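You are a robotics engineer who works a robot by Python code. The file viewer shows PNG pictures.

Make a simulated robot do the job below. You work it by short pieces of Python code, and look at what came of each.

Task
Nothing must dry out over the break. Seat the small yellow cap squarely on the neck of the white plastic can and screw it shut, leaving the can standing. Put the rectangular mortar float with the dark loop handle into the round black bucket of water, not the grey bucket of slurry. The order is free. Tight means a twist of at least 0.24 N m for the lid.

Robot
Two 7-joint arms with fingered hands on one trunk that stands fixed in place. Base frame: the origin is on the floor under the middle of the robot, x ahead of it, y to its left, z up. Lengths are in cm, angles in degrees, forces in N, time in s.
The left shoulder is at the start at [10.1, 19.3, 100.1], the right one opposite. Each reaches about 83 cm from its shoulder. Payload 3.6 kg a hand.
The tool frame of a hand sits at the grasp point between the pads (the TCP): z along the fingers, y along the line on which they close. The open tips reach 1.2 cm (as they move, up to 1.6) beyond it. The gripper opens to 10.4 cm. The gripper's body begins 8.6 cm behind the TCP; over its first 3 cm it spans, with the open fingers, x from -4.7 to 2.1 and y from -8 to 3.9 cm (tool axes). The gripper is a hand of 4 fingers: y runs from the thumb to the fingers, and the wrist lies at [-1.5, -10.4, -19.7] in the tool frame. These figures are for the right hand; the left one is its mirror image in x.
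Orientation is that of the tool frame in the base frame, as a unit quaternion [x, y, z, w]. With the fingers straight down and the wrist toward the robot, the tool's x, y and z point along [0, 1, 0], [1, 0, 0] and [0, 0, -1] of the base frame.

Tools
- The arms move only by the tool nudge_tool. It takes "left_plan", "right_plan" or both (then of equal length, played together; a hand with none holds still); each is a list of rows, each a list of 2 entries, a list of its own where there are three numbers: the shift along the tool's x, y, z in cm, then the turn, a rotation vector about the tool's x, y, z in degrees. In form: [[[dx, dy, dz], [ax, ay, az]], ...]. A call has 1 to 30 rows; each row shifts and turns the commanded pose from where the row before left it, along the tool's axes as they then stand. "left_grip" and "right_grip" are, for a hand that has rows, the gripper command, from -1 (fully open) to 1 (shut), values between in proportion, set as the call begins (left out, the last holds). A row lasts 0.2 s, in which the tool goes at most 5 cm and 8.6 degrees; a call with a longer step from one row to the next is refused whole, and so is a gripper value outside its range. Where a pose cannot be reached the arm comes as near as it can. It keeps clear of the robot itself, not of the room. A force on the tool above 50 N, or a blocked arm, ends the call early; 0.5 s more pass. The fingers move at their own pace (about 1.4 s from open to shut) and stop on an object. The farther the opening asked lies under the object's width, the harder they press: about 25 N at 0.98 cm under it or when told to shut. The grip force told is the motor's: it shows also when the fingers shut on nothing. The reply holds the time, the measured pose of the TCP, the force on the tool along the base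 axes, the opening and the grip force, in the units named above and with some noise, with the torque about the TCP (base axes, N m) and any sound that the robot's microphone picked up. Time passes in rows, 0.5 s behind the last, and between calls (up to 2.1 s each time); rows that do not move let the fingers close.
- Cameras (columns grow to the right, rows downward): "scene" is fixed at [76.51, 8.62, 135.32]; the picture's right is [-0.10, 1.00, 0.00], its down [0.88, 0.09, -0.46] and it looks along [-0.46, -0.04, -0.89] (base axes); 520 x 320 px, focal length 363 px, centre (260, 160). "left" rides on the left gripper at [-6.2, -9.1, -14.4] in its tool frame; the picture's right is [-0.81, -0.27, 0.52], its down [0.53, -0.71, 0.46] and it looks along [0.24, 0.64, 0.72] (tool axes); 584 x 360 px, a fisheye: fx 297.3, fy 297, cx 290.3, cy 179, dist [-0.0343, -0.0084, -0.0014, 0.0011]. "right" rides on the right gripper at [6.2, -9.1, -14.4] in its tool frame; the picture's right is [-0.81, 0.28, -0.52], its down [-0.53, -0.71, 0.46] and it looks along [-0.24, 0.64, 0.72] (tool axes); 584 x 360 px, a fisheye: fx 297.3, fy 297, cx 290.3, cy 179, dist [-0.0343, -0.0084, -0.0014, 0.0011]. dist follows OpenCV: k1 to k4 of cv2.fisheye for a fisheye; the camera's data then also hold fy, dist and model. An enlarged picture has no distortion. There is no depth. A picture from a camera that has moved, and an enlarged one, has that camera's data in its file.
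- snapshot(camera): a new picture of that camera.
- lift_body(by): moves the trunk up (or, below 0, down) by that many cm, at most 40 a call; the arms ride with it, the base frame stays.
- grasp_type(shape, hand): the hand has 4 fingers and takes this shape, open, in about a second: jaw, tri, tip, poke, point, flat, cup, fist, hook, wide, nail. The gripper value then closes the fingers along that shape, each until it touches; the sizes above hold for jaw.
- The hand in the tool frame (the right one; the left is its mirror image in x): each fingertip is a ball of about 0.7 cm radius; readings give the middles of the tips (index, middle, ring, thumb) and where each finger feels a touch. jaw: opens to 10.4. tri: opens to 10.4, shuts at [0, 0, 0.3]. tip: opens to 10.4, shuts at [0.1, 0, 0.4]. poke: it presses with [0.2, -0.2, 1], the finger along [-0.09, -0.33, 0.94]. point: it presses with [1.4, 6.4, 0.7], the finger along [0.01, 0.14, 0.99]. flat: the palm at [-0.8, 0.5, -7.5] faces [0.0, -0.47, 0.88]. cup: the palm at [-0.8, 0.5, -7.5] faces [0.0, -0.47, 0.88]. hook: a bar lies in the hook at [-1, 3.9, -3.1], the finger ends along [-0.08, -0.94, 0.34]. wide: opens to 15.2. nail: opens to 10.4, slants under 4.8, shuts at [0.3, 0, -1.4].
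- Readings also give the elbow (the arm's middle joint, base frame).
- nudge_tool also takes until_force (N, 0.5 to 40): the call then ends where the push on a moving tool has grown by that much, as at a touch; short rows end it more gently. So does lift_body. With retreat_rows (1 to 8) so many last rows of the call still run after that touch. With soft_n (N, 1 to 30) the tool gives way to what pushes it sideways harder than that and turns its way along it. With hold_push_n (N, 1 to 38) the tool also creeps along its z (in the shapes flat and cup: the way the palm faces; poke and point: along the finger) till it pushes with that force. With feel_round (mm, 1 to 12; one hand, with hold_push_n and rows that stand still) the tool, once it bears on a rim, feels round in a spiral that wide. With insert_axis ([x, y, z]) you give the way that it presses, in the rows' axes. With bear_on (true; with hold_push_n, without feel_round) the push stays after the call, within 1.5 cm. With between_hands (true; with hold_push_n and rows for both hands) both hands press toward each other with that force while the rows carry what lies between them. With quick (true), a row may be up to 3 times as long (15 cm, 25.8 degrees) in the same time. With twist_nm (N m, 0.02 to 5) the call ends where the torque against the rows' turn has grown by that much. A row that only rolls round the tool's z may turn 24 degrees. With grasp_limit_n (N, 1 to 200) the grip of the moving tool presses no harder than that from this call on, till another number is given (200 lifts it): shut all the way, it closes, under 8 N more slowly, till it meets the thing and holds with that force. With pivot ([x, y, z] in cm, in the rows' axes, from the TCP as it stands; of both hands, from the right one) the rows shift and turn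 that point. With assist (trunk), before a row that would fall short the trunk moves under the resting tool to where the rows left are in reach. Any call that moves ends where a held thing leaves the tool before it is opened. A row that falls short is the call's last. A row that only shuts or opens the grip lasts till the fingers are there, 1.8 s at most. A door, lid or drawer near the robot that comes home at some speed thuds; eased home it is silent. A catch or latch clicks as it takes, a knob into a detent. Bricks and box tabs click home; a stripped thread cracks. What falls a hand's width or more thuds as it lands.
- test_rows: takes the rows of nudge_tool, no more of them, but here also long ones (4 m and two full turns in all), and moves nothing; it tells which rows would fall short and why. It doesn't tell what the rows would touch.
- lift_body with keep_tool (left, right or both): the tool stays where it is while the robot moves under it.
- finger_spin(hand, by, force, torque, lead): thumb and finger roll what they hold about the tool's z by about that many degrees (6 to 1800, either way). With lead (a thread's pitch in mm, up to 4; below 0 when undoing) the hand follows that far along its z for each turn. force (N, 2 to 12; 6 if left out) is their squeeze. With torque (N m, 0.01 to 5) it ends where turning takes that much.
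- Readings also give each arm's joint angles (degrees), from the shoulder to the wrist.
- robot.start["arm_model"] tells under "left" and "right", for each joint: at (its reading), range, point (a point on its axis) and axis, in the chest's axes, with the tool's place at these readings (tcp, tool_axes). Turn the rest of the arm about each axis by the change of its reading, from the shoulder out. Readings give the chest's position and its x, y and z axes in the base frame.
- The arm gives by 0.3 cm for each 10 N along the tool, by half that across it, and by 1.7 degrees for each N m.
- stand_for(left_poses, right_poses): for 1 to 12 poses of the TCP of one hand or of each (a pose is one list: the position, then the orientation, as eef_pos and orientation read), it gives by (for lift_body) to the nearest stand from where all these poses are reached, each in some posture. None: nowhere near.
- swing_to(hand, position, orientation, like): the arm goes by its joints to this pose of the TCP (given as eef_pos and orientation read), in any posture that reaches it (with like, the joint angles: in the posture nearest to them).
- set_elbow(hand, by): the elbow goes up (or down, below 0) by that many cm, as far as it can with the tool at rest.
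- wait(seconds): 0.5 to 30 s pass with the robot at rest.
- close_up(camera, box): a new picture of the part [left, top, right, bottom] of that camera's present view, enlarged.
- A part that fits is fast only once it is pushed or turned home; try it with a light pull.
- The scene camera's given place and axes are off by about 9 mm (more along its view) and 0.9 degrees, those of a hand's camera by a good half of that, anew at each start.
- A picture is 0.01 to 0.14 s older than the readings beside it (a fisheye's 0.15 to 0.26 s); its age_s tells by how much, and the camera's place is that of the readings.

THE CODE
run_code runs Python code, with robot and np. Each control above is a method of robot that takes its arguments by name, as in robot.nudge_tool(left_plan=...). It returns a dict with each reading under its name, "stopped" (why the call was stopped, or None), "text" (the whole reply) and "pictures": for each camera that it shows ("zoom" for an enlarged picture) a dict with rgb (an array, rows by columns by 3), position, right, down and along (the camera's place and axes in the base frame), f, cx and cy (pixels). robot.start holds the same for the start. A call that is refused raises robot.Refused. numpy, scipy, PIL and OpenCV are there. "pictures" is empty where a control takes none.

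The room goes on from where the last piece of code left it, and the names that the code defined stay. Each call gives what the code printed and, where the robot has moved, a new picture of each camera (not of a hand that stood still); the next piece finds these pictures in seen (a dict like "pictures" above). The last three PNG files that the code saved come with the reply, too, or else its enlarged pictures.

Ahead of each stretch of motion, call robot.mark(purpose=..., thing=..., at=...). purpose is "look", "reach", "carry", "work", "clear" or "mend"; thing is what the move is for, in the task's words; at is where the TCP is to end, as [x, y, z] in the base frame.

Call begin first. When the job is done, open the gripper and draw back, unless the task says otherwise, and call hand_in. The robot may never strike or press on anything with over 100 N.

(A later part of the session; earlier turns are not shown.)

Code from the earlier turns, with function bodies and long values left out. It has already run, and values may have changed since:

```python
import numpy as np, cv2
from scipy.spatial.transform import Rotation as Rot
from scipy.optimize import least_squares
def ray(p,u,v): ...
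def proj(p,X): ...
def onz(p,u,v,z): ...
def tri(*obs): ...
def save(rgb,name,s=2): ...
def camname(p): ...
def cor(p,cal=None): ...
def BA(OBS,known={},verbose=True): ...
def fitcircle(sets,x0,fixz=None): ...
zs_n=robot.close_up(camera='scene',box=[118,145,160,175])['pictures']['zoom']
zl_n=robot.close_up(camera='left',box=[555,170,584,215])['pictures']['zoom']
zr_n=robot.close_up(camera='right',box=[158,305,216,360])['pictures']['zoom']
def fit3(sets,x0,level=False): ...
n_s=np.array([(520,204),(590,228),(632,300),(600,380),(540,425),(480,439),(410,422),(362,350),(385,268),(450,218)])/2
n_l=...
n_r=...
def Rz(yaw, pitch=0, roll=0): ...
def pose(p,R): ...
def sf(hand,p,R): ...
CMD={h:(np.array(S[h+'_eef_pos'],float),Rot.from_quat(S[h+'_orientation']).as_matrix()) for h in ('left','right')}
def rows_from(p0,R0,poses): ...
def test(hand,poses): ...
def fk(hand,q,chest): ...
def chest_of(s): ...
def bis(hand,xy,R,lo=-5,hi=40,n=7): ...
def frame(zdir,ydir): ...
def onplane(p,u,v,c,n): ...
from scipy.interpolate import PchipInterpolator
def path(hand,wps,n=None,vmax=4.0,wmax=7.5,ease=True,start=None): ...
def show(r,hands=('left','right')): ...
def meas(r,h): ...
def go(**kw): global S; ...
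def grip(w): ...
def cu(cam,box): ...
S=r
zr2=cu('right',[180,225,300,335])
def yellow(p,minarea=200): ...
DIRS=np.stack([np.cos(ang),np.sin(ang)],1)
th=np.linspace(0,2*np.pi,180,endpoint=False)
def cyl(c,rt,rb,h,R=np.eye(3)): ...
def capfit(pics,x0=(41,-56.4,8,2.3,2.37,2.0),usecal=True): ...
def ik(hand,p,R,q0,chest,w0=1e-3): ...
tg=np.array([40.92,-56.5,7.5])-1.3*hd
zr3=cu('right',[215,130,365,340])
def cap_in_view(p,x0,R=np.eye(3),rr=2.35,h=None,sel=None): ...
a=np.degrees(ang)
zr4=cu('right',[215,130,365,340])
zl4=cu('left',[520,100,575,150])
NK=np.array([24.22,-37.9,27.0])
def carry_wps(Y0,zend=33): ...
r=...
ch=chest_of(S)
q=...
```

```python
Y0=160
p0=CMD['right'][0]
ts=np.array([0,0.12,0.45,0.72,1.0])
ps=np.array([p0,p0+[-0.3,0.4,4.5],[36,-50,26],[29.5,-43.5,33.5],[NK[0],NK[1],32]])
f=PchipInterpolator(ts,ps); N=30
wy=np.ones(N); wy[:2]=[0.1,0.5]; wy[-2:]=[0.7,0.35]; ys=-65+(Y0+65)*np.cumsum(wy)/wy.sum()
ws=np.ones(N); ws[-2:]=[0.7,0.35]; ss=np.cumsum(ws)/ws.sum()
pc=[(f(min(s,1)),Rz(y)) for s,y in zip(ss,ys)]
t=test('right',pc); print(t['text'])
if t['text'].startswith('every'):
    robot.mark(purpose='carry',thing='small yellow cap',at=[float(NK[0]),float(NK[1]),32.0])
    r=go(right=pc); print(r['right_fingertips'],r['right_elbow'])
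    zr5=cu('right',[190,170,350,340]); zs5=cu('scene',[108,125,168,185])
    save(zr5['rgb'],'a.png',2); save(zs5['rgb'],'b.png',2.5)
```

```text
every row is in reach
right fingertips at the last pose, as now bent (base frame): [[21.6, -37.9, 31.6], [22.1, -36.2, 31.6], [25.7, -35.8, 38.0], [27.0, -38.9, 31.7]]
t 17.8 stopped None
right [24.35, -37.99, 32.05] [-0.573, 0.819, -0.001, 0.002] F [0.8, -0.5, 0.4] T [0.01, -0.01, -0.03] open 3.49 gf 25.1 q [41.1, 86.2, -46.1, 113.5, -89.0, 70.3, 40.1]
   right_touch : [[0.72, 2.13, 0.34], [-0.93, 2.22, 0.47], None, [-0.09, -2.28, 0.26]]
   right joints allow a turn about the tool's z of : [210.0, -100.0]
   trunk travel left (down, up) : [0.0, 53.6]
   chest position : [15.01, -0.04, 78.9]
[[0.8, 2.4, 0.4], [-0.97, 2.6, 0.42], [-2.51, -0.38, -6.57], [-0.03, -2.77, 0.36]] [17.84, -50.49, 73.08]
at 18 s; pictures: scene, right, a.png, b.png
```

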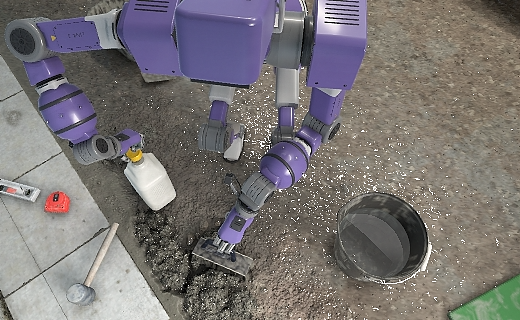

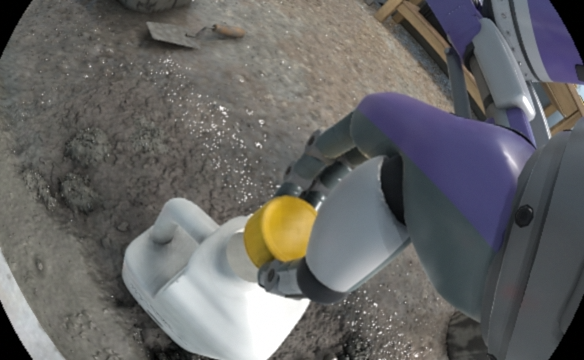

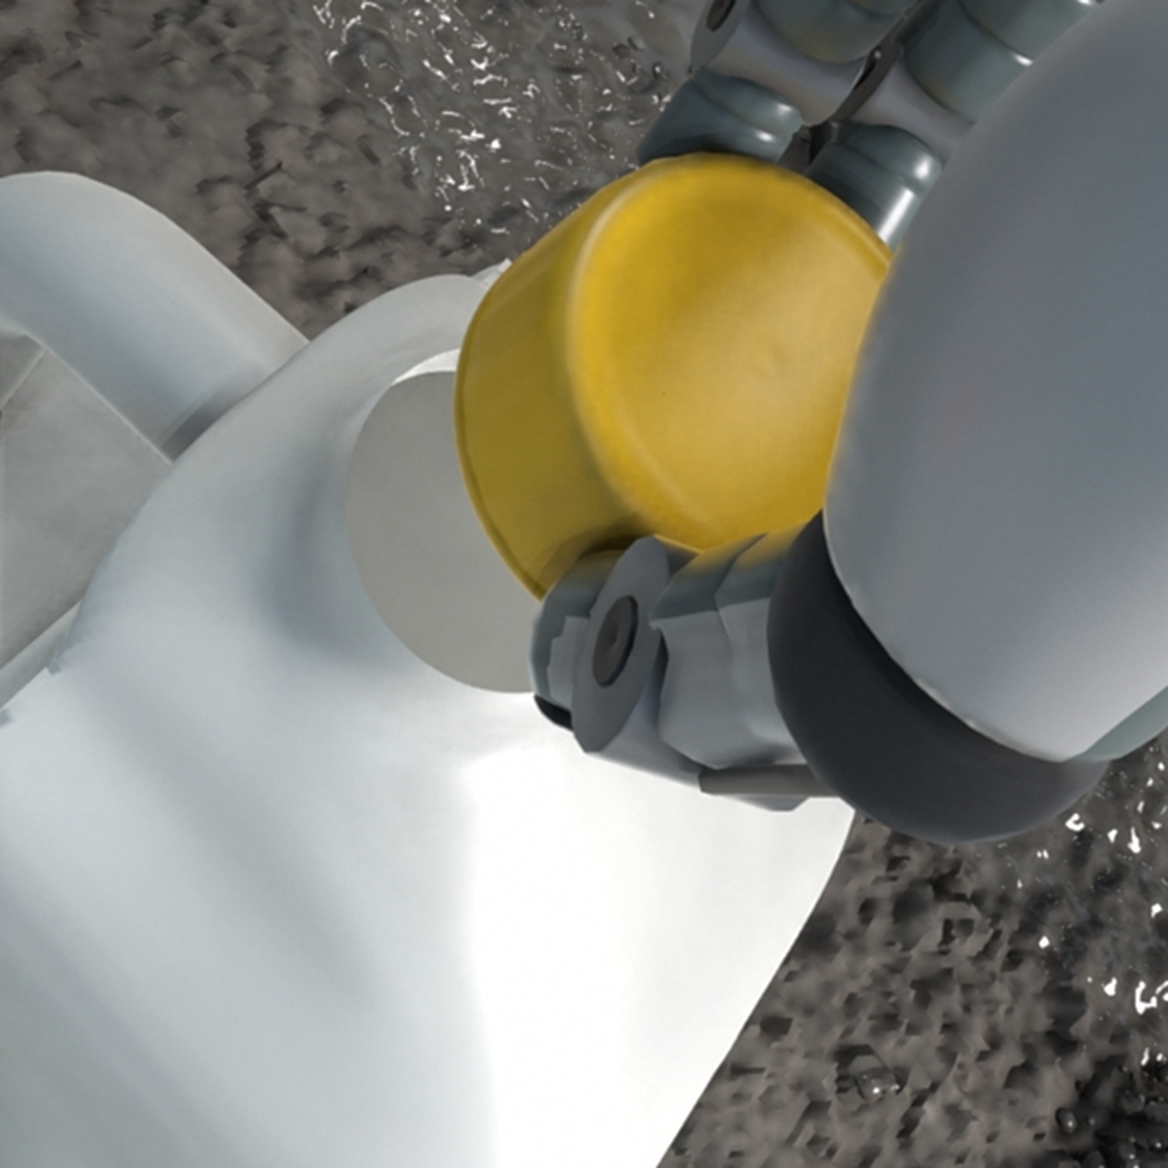

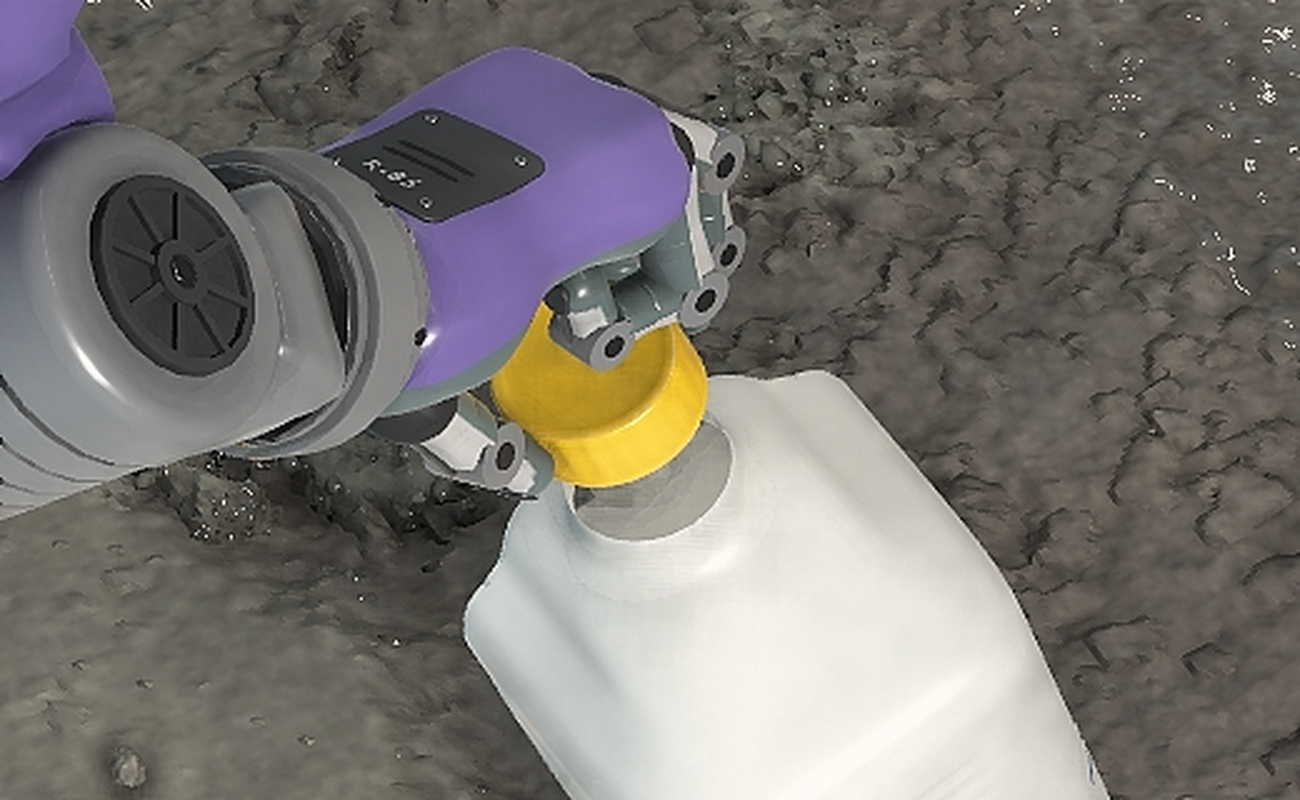

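```python
n_r5=np.array([(440,353),(395,381),(360,435),(345,505),(360,580),(410,650),(470,685),(520,692)])/2
p,R=meas(S,'right'); print('TCP',p)
print('neck all',fit3([(zs_n,n_s),(zl_n,n_l),(zr_n,n_r),(zr5,n_r5)],[24,-37.6,27.2,2.1]))
print('neck s+r5',fit3([(zs_n,n_s),(zr5,n_r5)],[24,-37.6,27.2,2.1],True))
print('neck r+r5',fit3([(zr_n,n_r),(zr5,n_r5)],[24,-37.6,27.2,2.1],True))
sel=(a>=140)&(a<=310)
x,e=cap_in_view(zr5,p+[0,0,0.5],sel=sel); print('cap r5',x,e,R.T@(x[:3]-p))
x4,e=cap_in_view(zr4,[40.4,-55.4,8],sel=sel); print('cap r4',x4,e,Rz(-65).T@(x4[:3]-[40.43,-55.44,7.4]))
zs5b=cu('scene',[120,140,150,170]); save(zs5b['rgb'],'b.png',2.5)
selS=(a<=110)|(a>=345)|((a>=175)&(a<=195))
xs,e=cap_in_view(zs5b,p+[0,0,0.5],sel=selS); print('cap scene',xs,e)
q5=cor(zr5); qs=cor(zs5b); s5=(yellow(zr5)@DIRS.T).max(0); ss_=(yellow(zs5b)@DIRS.T).max(0)
def resj(x):
    Rc=Rot.from_rotvec([x[3],x[4],0]).as_matrix(); X=cyl(x[:3],x[5]-0.02,x[5]+0.02,x[6],Rc)
    return np.r_[((proj(q5,X)@DIRS.T).max(0)-s5)[sel]/3,((proj(qs,X)@DIRS.T).max(0)-ss_)[selS]]
s=least_squares(resj,[*p,0,0,2.35,2.1]); print('joint',s.x[:3],np.degrees(s.x[3:5]),s.x[5:],np.std(s.fun))
im=cv2.resize(zr5['rgb'],None,fx=2,fy=2).copy()
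for u,v in proj(q5,cyl(x[:3],2.33,2.37,x[3]))[::3]*2: cv2.circle(im,(int(u),int(v)),2,(255,0,0),-1)
for u,v in proj(q5,NK+2.1*np.stack([np.cos(th),np.sin(th),0*th],1))[::3]*2: cv2.circle(im,(int(u),int(v)),2,(0,0,255),-1)
save(im,'a.png',1)
```

```text
TCP [ 24.35 -37.99  32.05]
neck all (array([ 24.27, -37.91,  27.05,   2.12]), array([-0.8 ,  0.72]), np.float64(0.0895268885238849))
neck s+r5 (array([ 24.23, -37.92,  27.03,   2.12]), array([0., 0.]), np.float64(0.031794481008035724))
neck r+r5 (array([ 24.3 , -37.91,  27.1 ,   2.12]), array([0., 0.]), np.float64(0.06809930333726033))
cap r5 [ 24.46 -38.04  33.02   2.  ] 0.6268707927909103 [ 0.01 -0.12 -0.97]
cap r4 [ 40.21 -55.13   8.47   2.15] 0.7988950829203503 [-0.07 -0.38 -1.07]
cap scene [ 25.4  -36.78  34.76   1.81] 0.3405636605125364
joint [ 24.26 -37.87  32.57] [3.07 2.24] [2.36 2.09] 0.310103707966789
at 18 s; pictures: b.png, a.png
```

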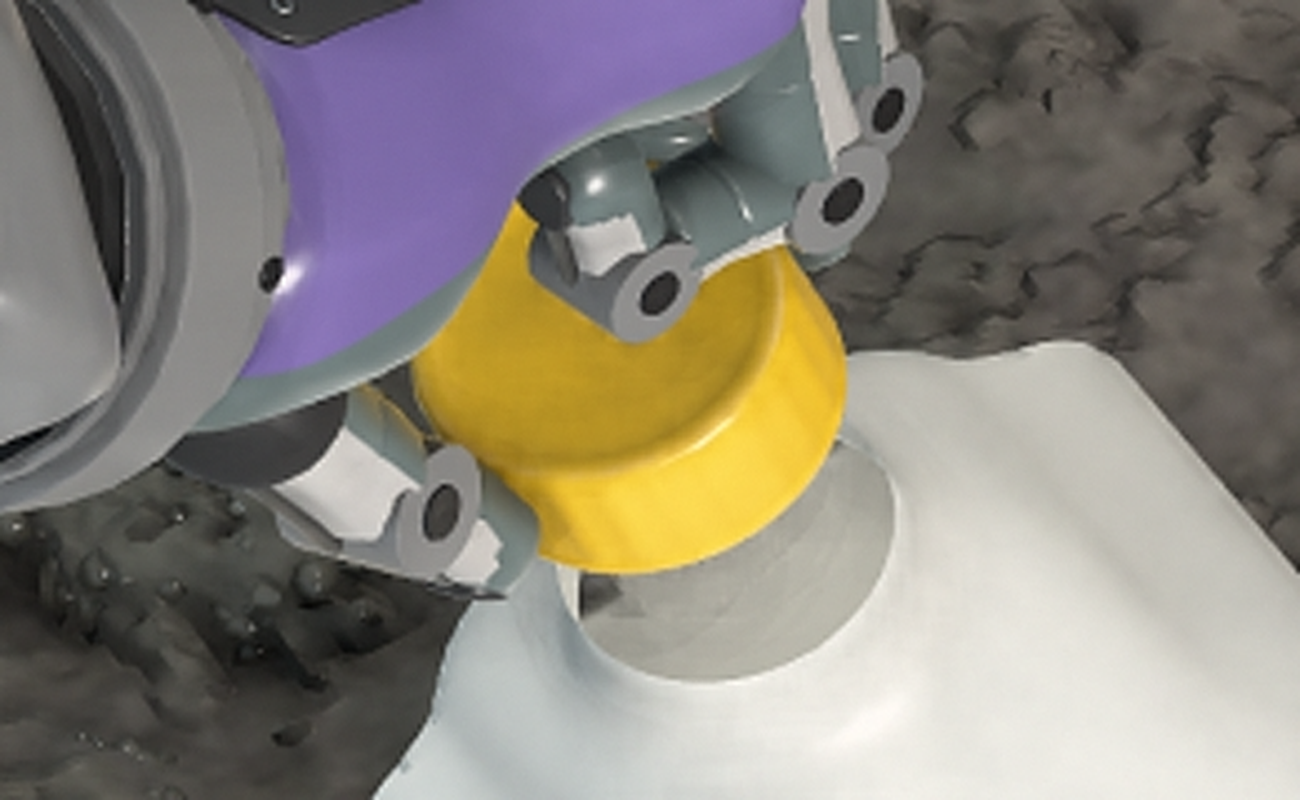

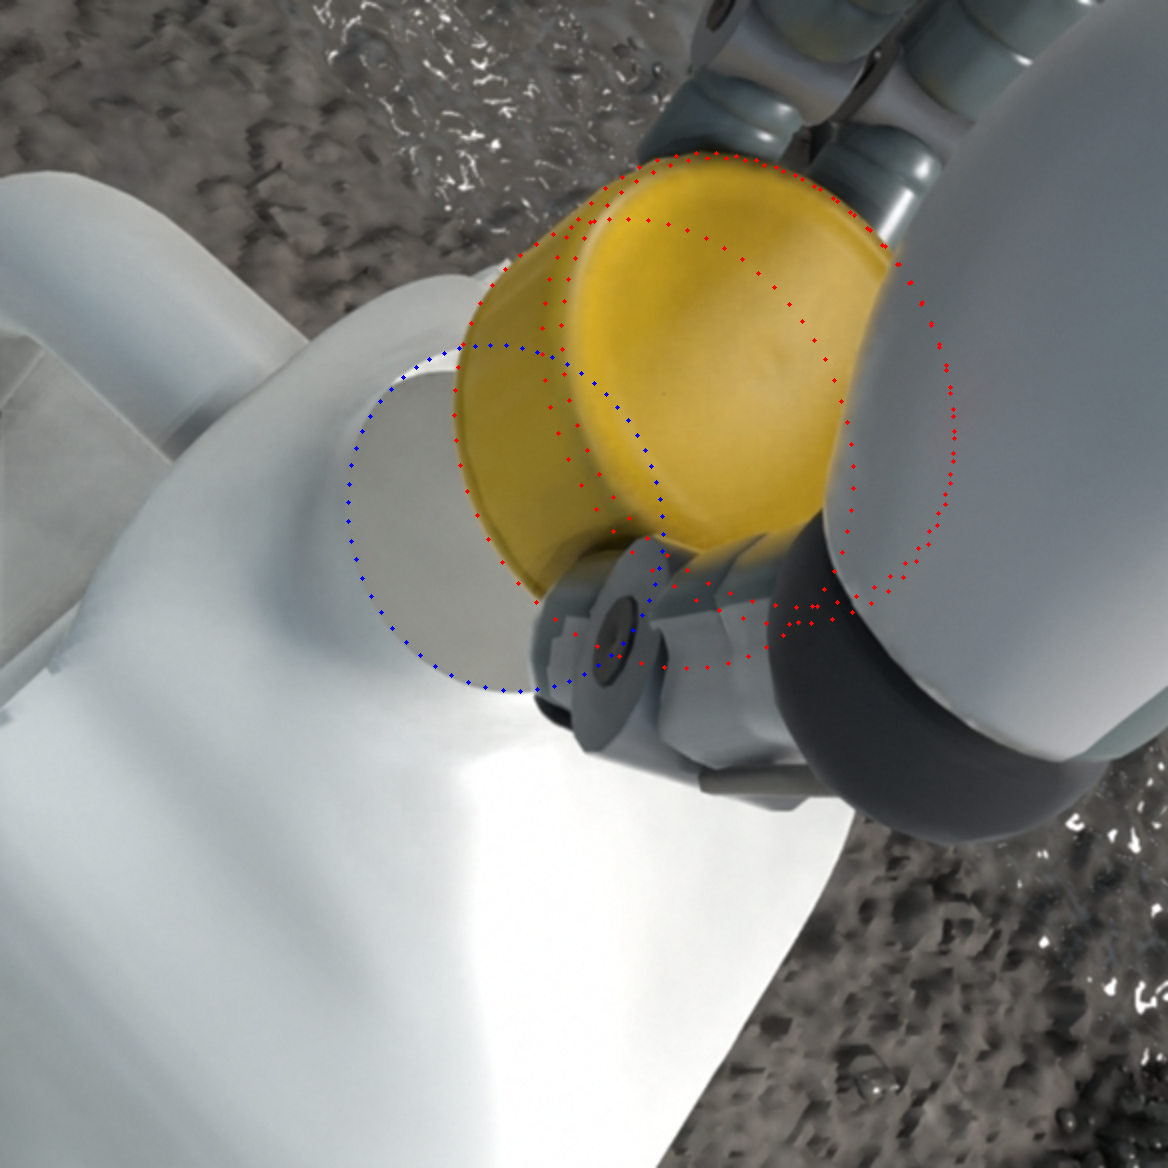

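```python
def contour(p):
    im=p['rgb'].astype(np.float32); s=4
    im=cv2.resize(im,None,fx=s,fy=s,interpolation=cv2.INTER_LINEAR)
    m=((im[...,0]+im[...,1])/2-im[...,2]>45)&(im[...,1]>0.55*im[...,0])
    cs,_=cv2.findContours(m.astype(np.uint8),cv2.RETR_EXTERNAL,cv2.CHAIN_APPROX_NONE)
    return (max(cs,key=cv2.contourArea)[:,0,:]+0.5)/s
for nm,pp,(tp,tR) in (('r3',zr3,(np.array([40.43,-55.44,7.39]),Rz(-65))),('r4',zr4,(np.array([40.43,-55.44,7.4]),Rz(-65))),('r5',zr5,(p,R))):
    q=cor(pp); sup=(yellow(pp)@DIRS.T).max(0)
    for zt in (-0.56,):
        def rs(x,tilt):
            c=tp+tR@np.array([x[0],x[1],zt]); Rc=Rot.from_rotvec(tR@np.array([x[2],x[3],0])*tilt).as_matrix()
            return np.r_[((proj(q,cyl(c,2.34,2.38,2.15,Rc))@DIRS.T).max(0)-sup)[sel],x[2]*1e-3,x[3]*1e-3]
        for tilt in (0,1):
            s=least_squares(rs,[0,0,0,0],args=(tilt,)); print(nm,tilt,s.x[:2],np.degrees(s.x[2:]),np.std(s.fun))
c=np.array([24.28,-37.9,32.58])
im=cv2.resize(zr5['rgb'],None,fx=2,fy=2).copy()
for u,v in proj(q5,cyl(c,2.34,2.38,2.12))[::3]*2: cv2.circle(im,(int(u),int(v)),2,(255,0,0),-1)
save(im,'a.png',1)
im=cv2.resize(zs5b['rgb'],None,fx=2.5,fy=2.5).copy()
for u,v in proj(qs,cyl(c,2.34,2.38,2.12))[::3]*2.5: cv2.circle(im,(int(u),int(v)),2,(255,0,0),-1)
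for u,v in proj(qs,np.array([24.25,-37.91,27.05])+2.12*np.stack([np.cos(th),np.sin(th),0*th],1))[::3]*2.5: cv2.circle(im,(int(u),int(v)),2,(0,0,255),-1)
save(im,'b.png',1)
```

```text
r3 0 [0.18 1.  ] [0. 0.] 0.22450086199861485
r3 1 [0.18 1.01] [ 0.2  -0.02] 0.2215759410354829
r4 0 [-0.18 -0.05] [0. 0.] 1.4023226669982505
r4 1 [-0.07 -0.27] [-9.12 -4.24] 0.7609418573950313
r5 0 [-0.13  0.19] [0. 0.] 0.7508322539842294
r5 1 [-0.08  0.11] [-3.28 -2.02] 0.4723454701788167
at 18 s; pictures: a.png, b.png
```

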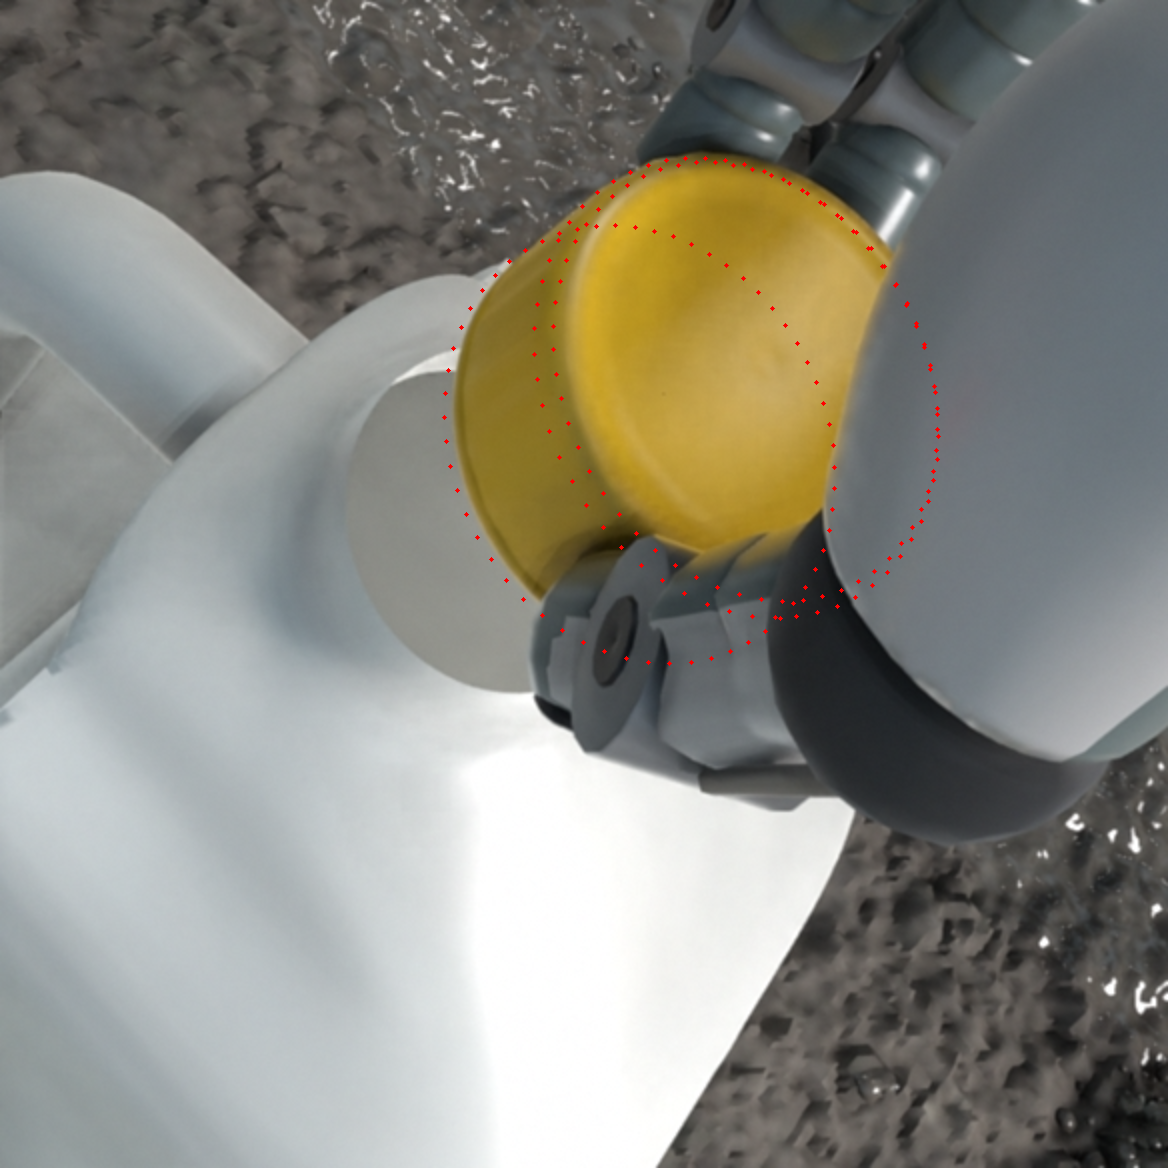

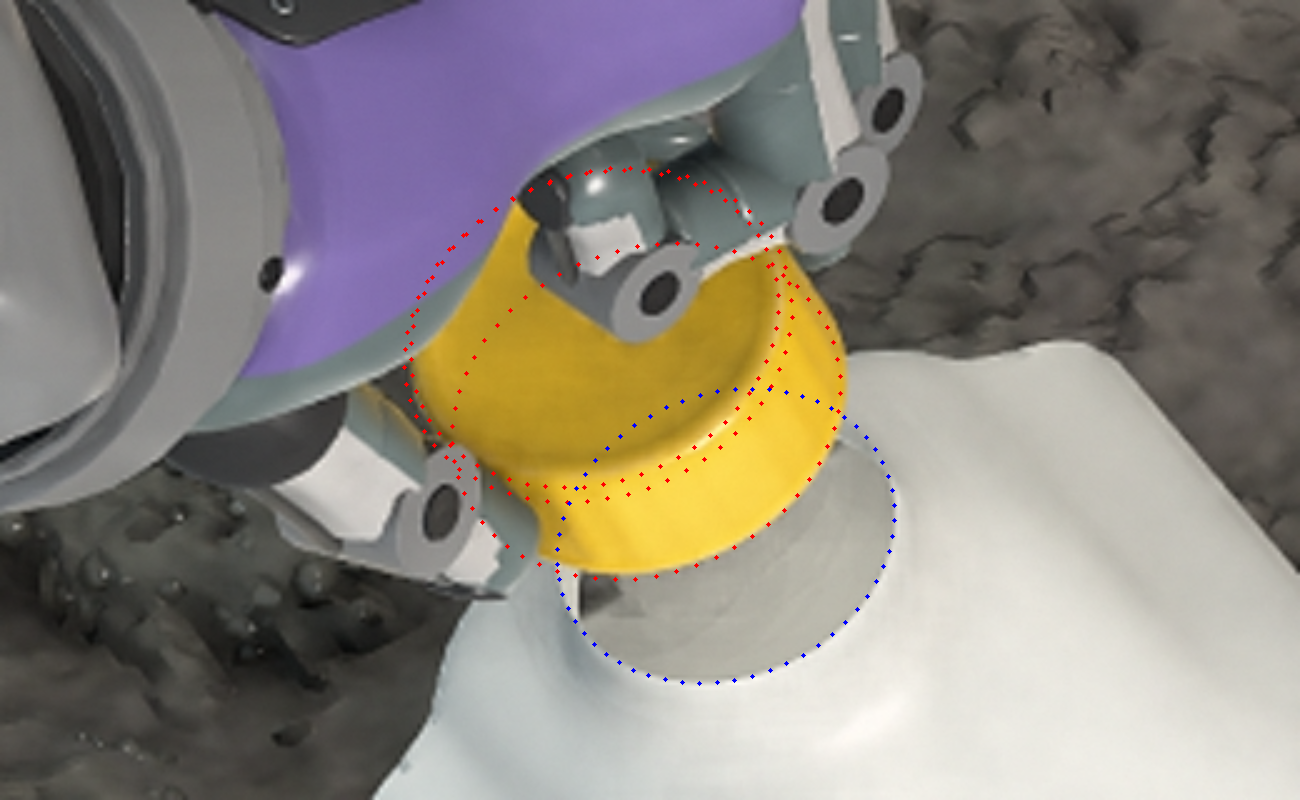

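```python
ang2=np.linspace(0,2*np.pi,240,endpoint=False); D2=np.stack([np.cos(ang2),np.sin(ang2)],1)
def sdist(q,X,pts):
    sup=(proj(q,X)@D2.T).max(0); return (pts@D2.T-sup).max(1)
def cyl2(c,m,R=np.eye(3)):
    rt,rb,h,b=m; a_=np.stack([np.cos(th),np.sin(th),0*th],1); L=[a_*rb-[0,0,h],a_*rb-[0,0,h-0.1]]
    for t in np.linspace(0,np.pi/2,4): L.append(a_*(rt-b+b*np.sin(t))-[0,0,b-b*np.cos(t)])
    return np.concatenate(L)@R.T+c
def vis(pp,fn,step=12):
    c=contour(pp); return c[fn(c[:,0],c[:,1])][::step]
c2=vis(zr2,lambda u,v:u>0); c3=vis(zr3,lambda u,v:(u*1.5<470)|((v*1.5<275)))
c4=vis(zr4,lambda u,v:((u*1.5<300))|((v*1.5<305)))
c5=vis(zr5,lambda u,v:((u*2<530))|((v*2<250)))
cs5=vis(zs5b,lambda u,v:((u*2.5>560)&(v*2.5>400))|((u*2.5>800)&(v*2.5>275))|((u*2.5<425)&(v*2.5>370)&(v*2.5<410)),6)
cl4=vis(zl4,lambda u,v:((u*1.5<200))|((v*1.5<468)))
def r0(x):
    m=x[6:10]; return np.r_[sdist(cor(zr2),cyl2(x[:3],m),c2),sdist(cor(zr3),cyl2(x[3:6],m),c3),(x[2]-x[5])*5,(x[5]-7.95)*20]
s=least_squares(r0,[40.9,-56.5,8,41,-56.3,8,2.33,2.37,2.15,0.25],loss='soft_l1'); M=s.x[6:]; print(s.x,np.std(s.fun))
def fitpose(sets,x0):
    def rs(x):
        X=cyl2(x[:3],M,Rot.from_rotvec([x[3],x[4],0]).as_matrix())
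        return np.concatenate([sdist(cor(pp),X,c)*w for pp,c,w in sets])
    s=least_squares(rs,list(x0)+[0,0],loss='soft_l1',f_scale=0.5); sd=np.sqrt(np.diag(np.linalg.inv(s.jac.T@s.jac)))*np.std(s.fun)
    return s.x[:3],np.degrees(s.x[3:]),np.degrees(sd[3:]),round(np.std(s.fun),2)
print('r3',fitpose([(zr3,c3,1)],[41,-56.3,8]))
print('r4',fitpose([(zr4,c4,1)],[40.4,-55.4,8]))
print('r4+l4',fitpose([(zr4,c4,1),(zl4,cl4,1)],[40.4,-55.4,8]))
print('r5',fitpose([(zr5,c5,1)],[24.3,-37.9,32.6]))
print('r5+s',fitpose([(zr5,c5,1),(zs5b,cs5,1)],[24.3,-37.9,32.6]))
zr5s=cu('right',[215,130,365,340]); save(np.hstack([zr3['rgb'][100:400,150:420],zr4['rgb'][100:400,150:420],zr5s['rgb'][100:400,150:420]]),'a.png',2)
```

```text
[ 40.85 -56.6    8.15  41.03 -56.34   7.94   2.35   2.38   2.25   0.32] 0.3206270026060316
r3 (array([ 41.03, -56.35,   7.94]), array([0.03, 0.06]), array([0.17, 0.11]), np.float64(0.31))
r4 (array([ 40.23, -55.34,   8.13]), array([-2.44,  0.54]), array([0.87, 0.19]), np.float64(0.43))
r4+l4 (array([ 40.21, -55.39,   8.16]), array([ 0.54, -0.09]), array([0.9 , 0.89]), np.float64(1.61))
r5 (array([ 24.24, -37.85,  32.53]), array([4.56, 4.39]), array([0.37, 0.41]), np.float64(0.38))
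r5+s (array([ 24.24, -37.85,  32.73]), array([1.56, 0.58]), array([0.14, 0.15]), np.float64(0.44))
at 18 s; pictures: a.png
```

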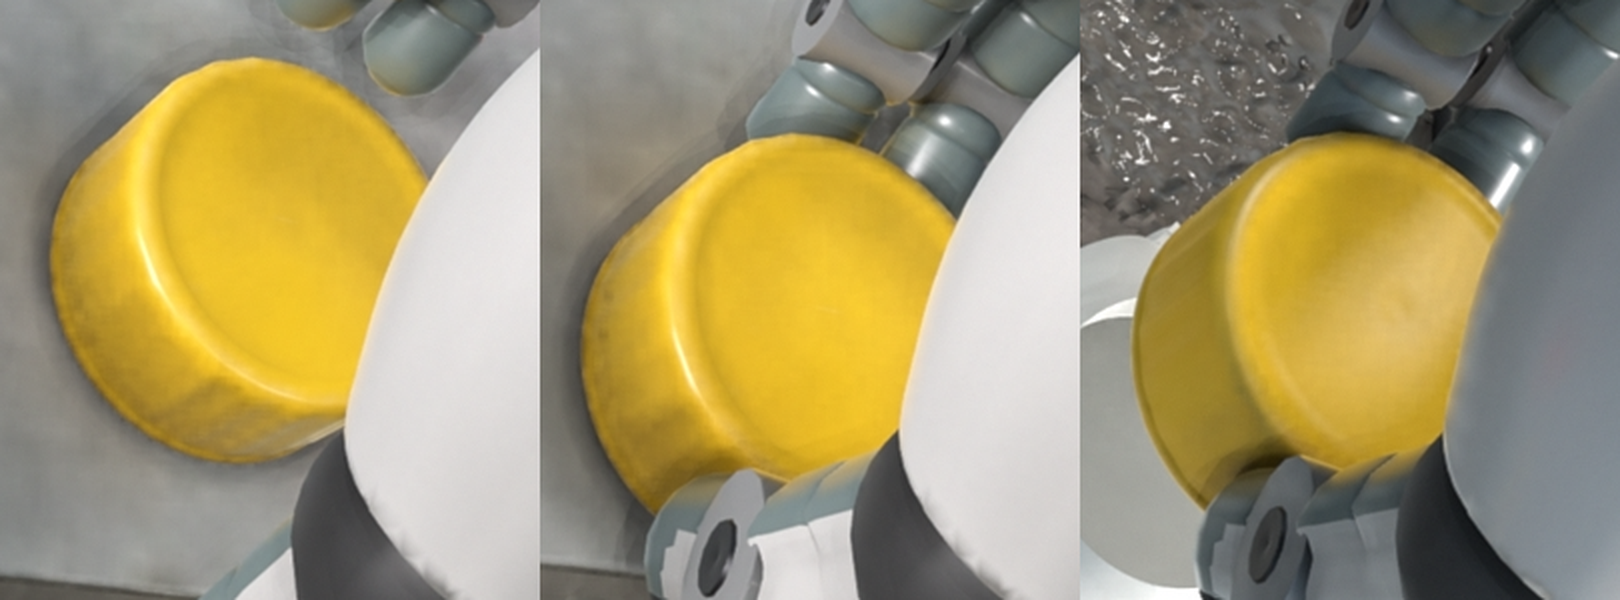

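```python
xy=CMD['right'][0][:2]+[0.03,-0.1]
zs=[31.5,31,30.5,30,29.5,29.1]+list(np.arange(28.9,27.0,-0.15))
robot.mark(purpose='carry',thing='small yellow cap',at=[float(xy[0]),float(xy[1]),28.2])
r=go(right=[(np.r_[xy,z],Rz(Y0)) for z in zs],until_force=4); print(r['right_fingertips'])
zr6=cu('right',[190,170,350,340]); zs6=cu('scene',[120,140,150,170])
save(zr6['rgb'],'a.png',1.5); save(zs6['rgb'],'b.png',2)
```

```text
t 19.6 stopped stopped in row 6 (right hand): the force on the tool changed by as much as was asked; the commanded pose now lies on the row's line, as far along as the tool got
right [24.36, -37.97, 29.77] [-0.572, 0.82, -0.001, 0.002] F [0.2, -0.2, 1.1] T [-0.03, -0.05, 0.02] open 3.47 gf 25.4 q [41.1, 82.0, -46.5, 109.6, -91.5, 71.0, 39.3]
   right_touch : [[0.72, 2.17, 0.37], [-0.9, 2.31, 0.37], None, [-0.13, -2.32, 0.27]]
   right joints allow a turn about the tool's z of : [210.0, -100.0]
   trunk travel left (down, up) : [0.0, 53.6]
   chest position : [15.01, -0.04, 78.9]
   stopped in row 6 (right hand) : the force on the tool changed by as much as was asked; the commanded pose now lies on the row's line, as far along as the tool got
[[0.92, 2.32, 0.41], [-0.83, 2.59, 0.37], [-2.51, -0.38, -6.57], [-0.07, -2.8, 0.32]]
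at 20 s; pictures: scene, right, a.png, b.png
```

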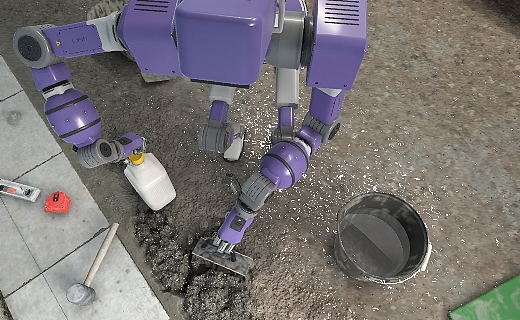

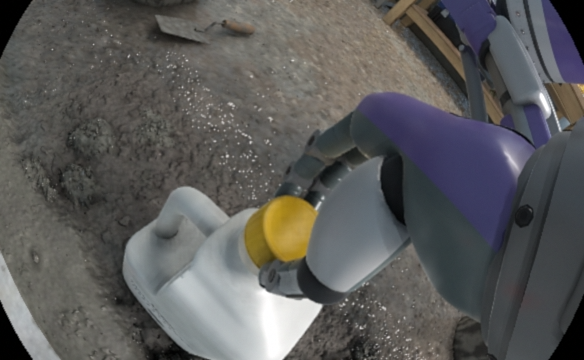

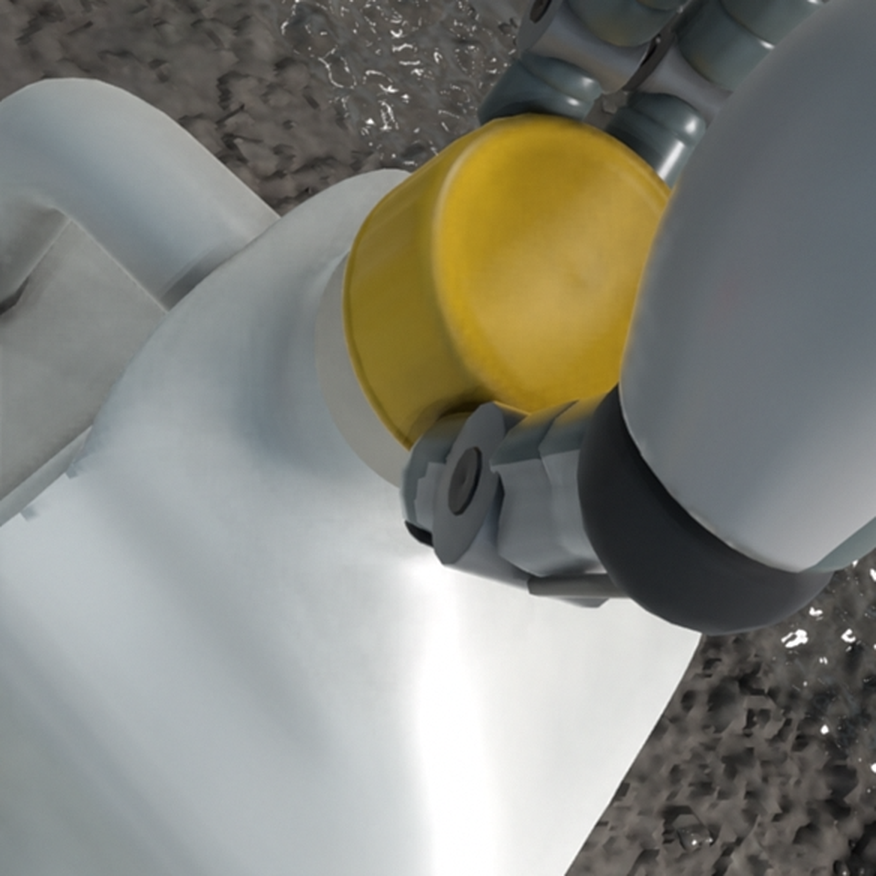

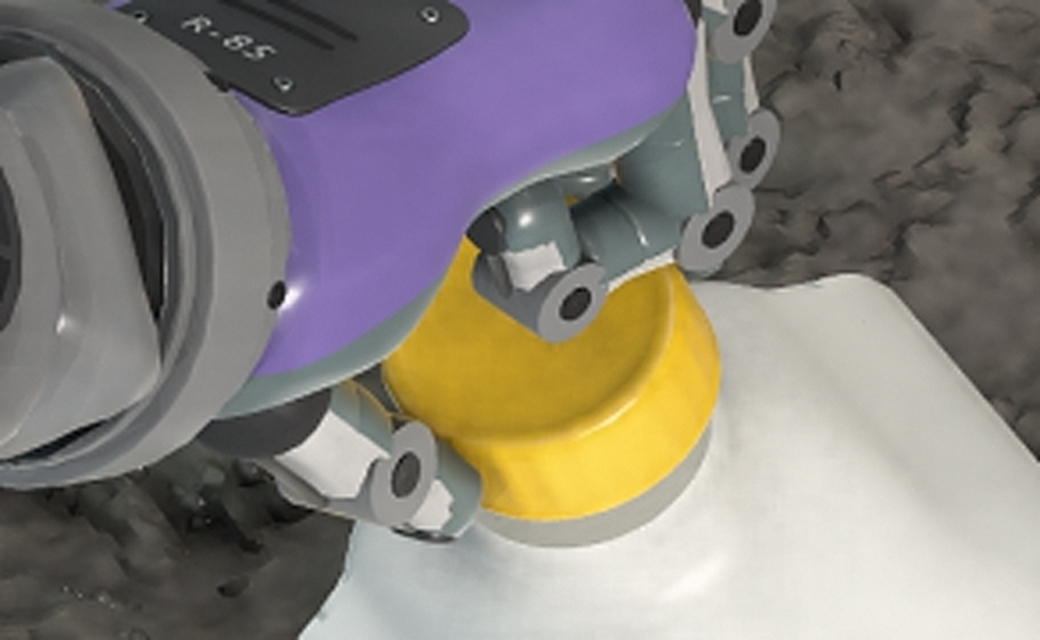

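```python
c6=vis(zr6,lambda u,v:((u*2<530))|((v*2<250)))
cs6=vis(zs6,lambda u,v:((u*2>500)&(v*2>420))|((u*2>690)&(v*2>295))|((u*2<395)&(v*2>365)&(v*2<400)),6)
c,t,sd,e=fitpose([(zr6,c6,1),(zs6,cs6,1)],[24.3,-37.9,30.4]); print(c,t,sd,e,'bottom',c+Rot.from_rotvec(np.radians([*t,0])).apply([0,0,-M[2]]))
n_r6=np.array([(330,280),(316,335),(325,400),(355,450),(398,483)])/1.5
n_s6=np.array([(490,530),(550,547),(610,538),(670,505),(705,455)])/2
def rn(x):
    X=x[:3]+2.12*np.stack([np.cos(th),np.sin(th),0*th],1)
    return np.r_[sdist(cor(zr6),X,n_r6),sdist(cor(zs6),X,n_s6)]
s=least_squares(rn,[24.25,-37.9,27.05]); print('neck',s.x,s.fun)
```

```text
[ 24.03 -37.86  30.39] [ 4.28 -8.65] [1.66 1.32] 2.61 bottom [ 24.37 -37.7   28.17]
neck [ 24.43 -37.97  27.11] [-2.65 -0.77  1.99  2.89  2.49 -4.23 -3.88 -2.83 -0.04  1.58]
at 20 s; pictures: none, as the robot has not moved
```

```python
zr6=cu('right',[190,170,350,340]); zs6=cu('scene',[120,140,150,170])
print(zr6['position'],zr5['position'],zr6['age_s'])
ring=np.stack([np.cos(th),np.sin(th),0*th],1)
c=np.array([24.24,-37.85,32.73-2.28])
def overlay(pp,sets,s,name):
    im=cv2.resize(pp['rgb'],None,fx=s,fy=s).copy()
    for X,col in sets:
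        for u,v in proj(cor(pp),X)*s: cv2.circle(im,(int(u),int(v)),2,col,-1)
    save(im,name,1)
for pp,s_,nm in ((zr6,2,'a.png'),(zs6,2.5,'b.png')):
    overlay(pp,[((c+2.38*ring-[0,0,M[2]])[::4],(255,0,0)),((c+2.25*ring-[0,0,0.1])[::4],(255,0,0)),((np.array([24.25,-37.91,27.05])+2.12*ring)[::4],(0,0,255))],s_,nm)
```

```text
[ 30.62 -46.97  44.05] [ 30.56 -46.97  46.33] 0.243
at 20 s; pictures: a.png, b.png
```

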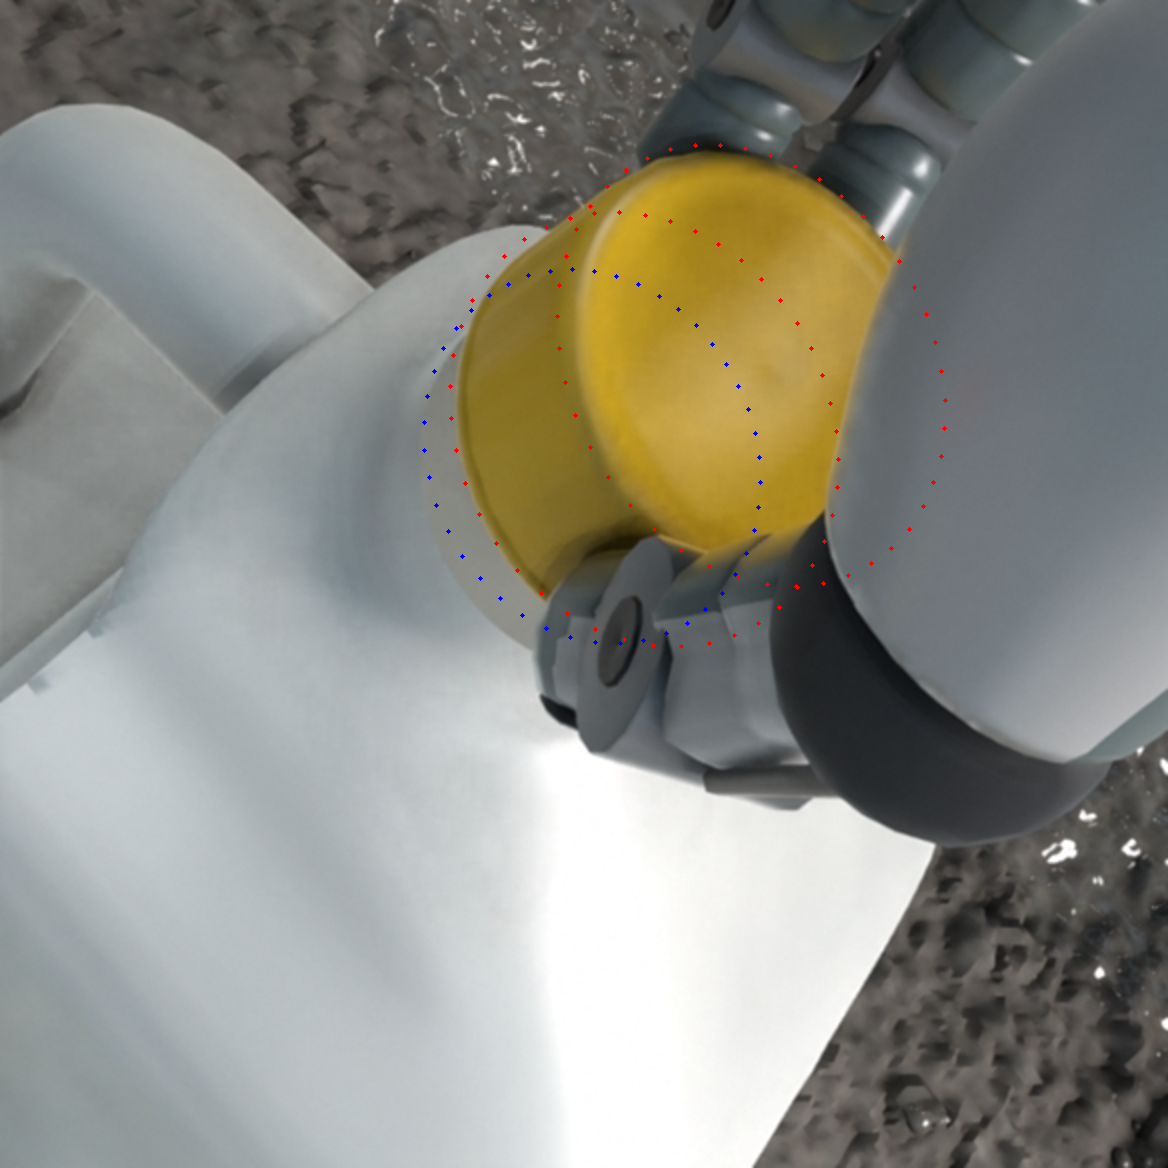

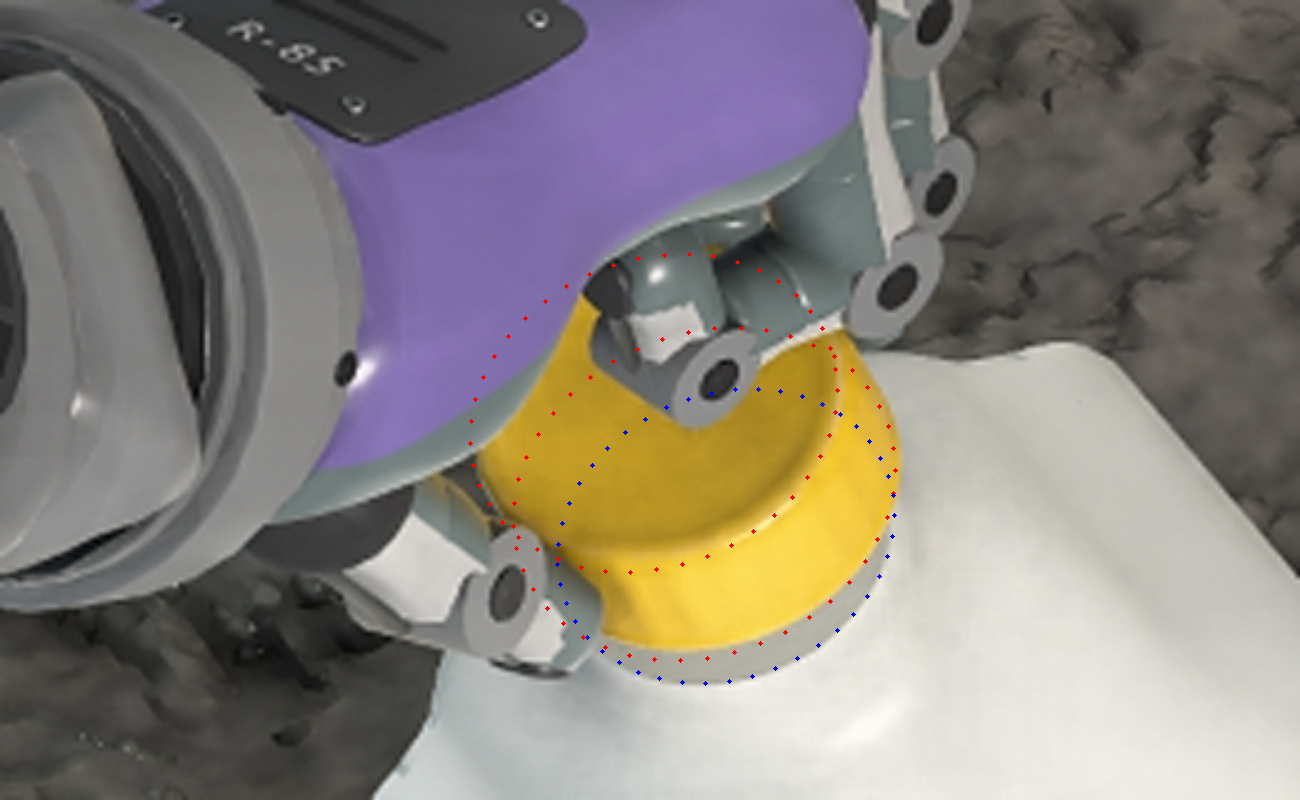

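```python
CMD['right']=(np.r_[xy,29.77],Rz(Y0))
p0=CMD['right'][0]; d=np.array([0.22,-0.05,0])
robot.mark(purpose='work',thing='small yellow cap',at=[24.45,-38.05,29.0])
r=go(right=[(p0+d*0.5,Rz(Y0)),(p0+d,Rz(Y0))]+[(p0+d,Rz(Y0))]*4,hold_push_n=7); print(r['text'])
zr7=cu('right',[190,170,350,340]); zs7=cu('scene',[120,140,150,170])
for pp,s_,nm in ((zr7,1.5,'a.png'),(zs7,2.5,'b.png')):
    overlay(pp,[((np.array([24.25,-37.91,27.05])+2.12*ring)[::4],(0,0,255))],s_,nm)
```

```text
t 21.2 stopped None
right [24.58, -38.0, 29.65] [-0.571, 0.821, -0.002, 0.002] F [1.4, -0.8, 6.8] T [-0.04, -0.15, 0.02] open 3.44 gf 25.1 q [41.3, 81.6, -46.3, 109.1, -91.6, 71.1, 39.1]
   left_mean force : [-0.01, 0.08, 0.01]
   right_mean force : [0.66, -0.05, 5.94]
   right_touch : [[0.81, 2.13, 0.43], [-0.64, 2.36, 0.3], None, [-0.1, -2.32, 0.33]]
   right joints allow a turn about the tool's z of : [210.0, -100.0]
   trunk travel left (down, up) : [0.0, 53.6]
   chest position : [15.0, -0.02, 78.91]
t: 21.2
left_eef_pos: [46.5, -5.0, 30.12]
left_orientation: [0.79, 0.592, -0.147, 0.066]
left_contact_force: [-0.4, -0.2, -0.3]
left_mean force: [-0.01, 0.08, 0.01]
left_torque: [0.0, -0.02, -0.02]
left_opening: 6.59
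left_finger_force: 0.2
left_shape: jaw
left_fingertips: [[-0.58, 3.96, 0.4], [1.06, 4.01, 0.39], [2.69, 4.06, 0.03], [-0.05, -4.0, 0.36]]
left_joint angles: [43.0, 6.1, -33.3, 109.0, 7.3, -65.2, 23.4]
left_elbow: [16.12, 20.96, 45.98]
right_eef_pos: [24.58, -38.0, 29.65]
right_orientation: [-0.571, 0.821, -0.002, 0.002]
right_contact_force: [1.4, -0.8, 6.8]
right_mean force: [0.66, -0.05, 5.94]
right_torque: [-0.04, -0.15, 0.02]
right_opening: 3.44
right_finger_force: 25.1
right_shape: tri
right_fingertips: [[0.92, 2.32, 0.41], [-0.8, 2.56, 0.38], [-2.51, -0.38, -6.57], [-0.07, -2.8, 0.32]]
right_touch: [[0.81, 2.13, 0.43], [-0.64, 2.36, 0.3], -, [-0.1, -2.32, 0.33]]
right_joint angles: [41.3, 81.6, -46.3, 109.1, -91.6, 71.1, 39.1]
right_elbow: [17.34, -49.77, 70.68]
right joints allow a turn about the tool's z of: [210.0, -100.0]
trunk travel left (down, up): [0.0, 53.6]
chest position: [15.0, -0.02, 78.91]
chest axes: [[0.6749, -0.0002, -0.7379], [0.0, 1.0, -0.0003], [0.7379, 0.0002, 0.6749]]
at 21 s; pictures: scene, a.png, b.png
```

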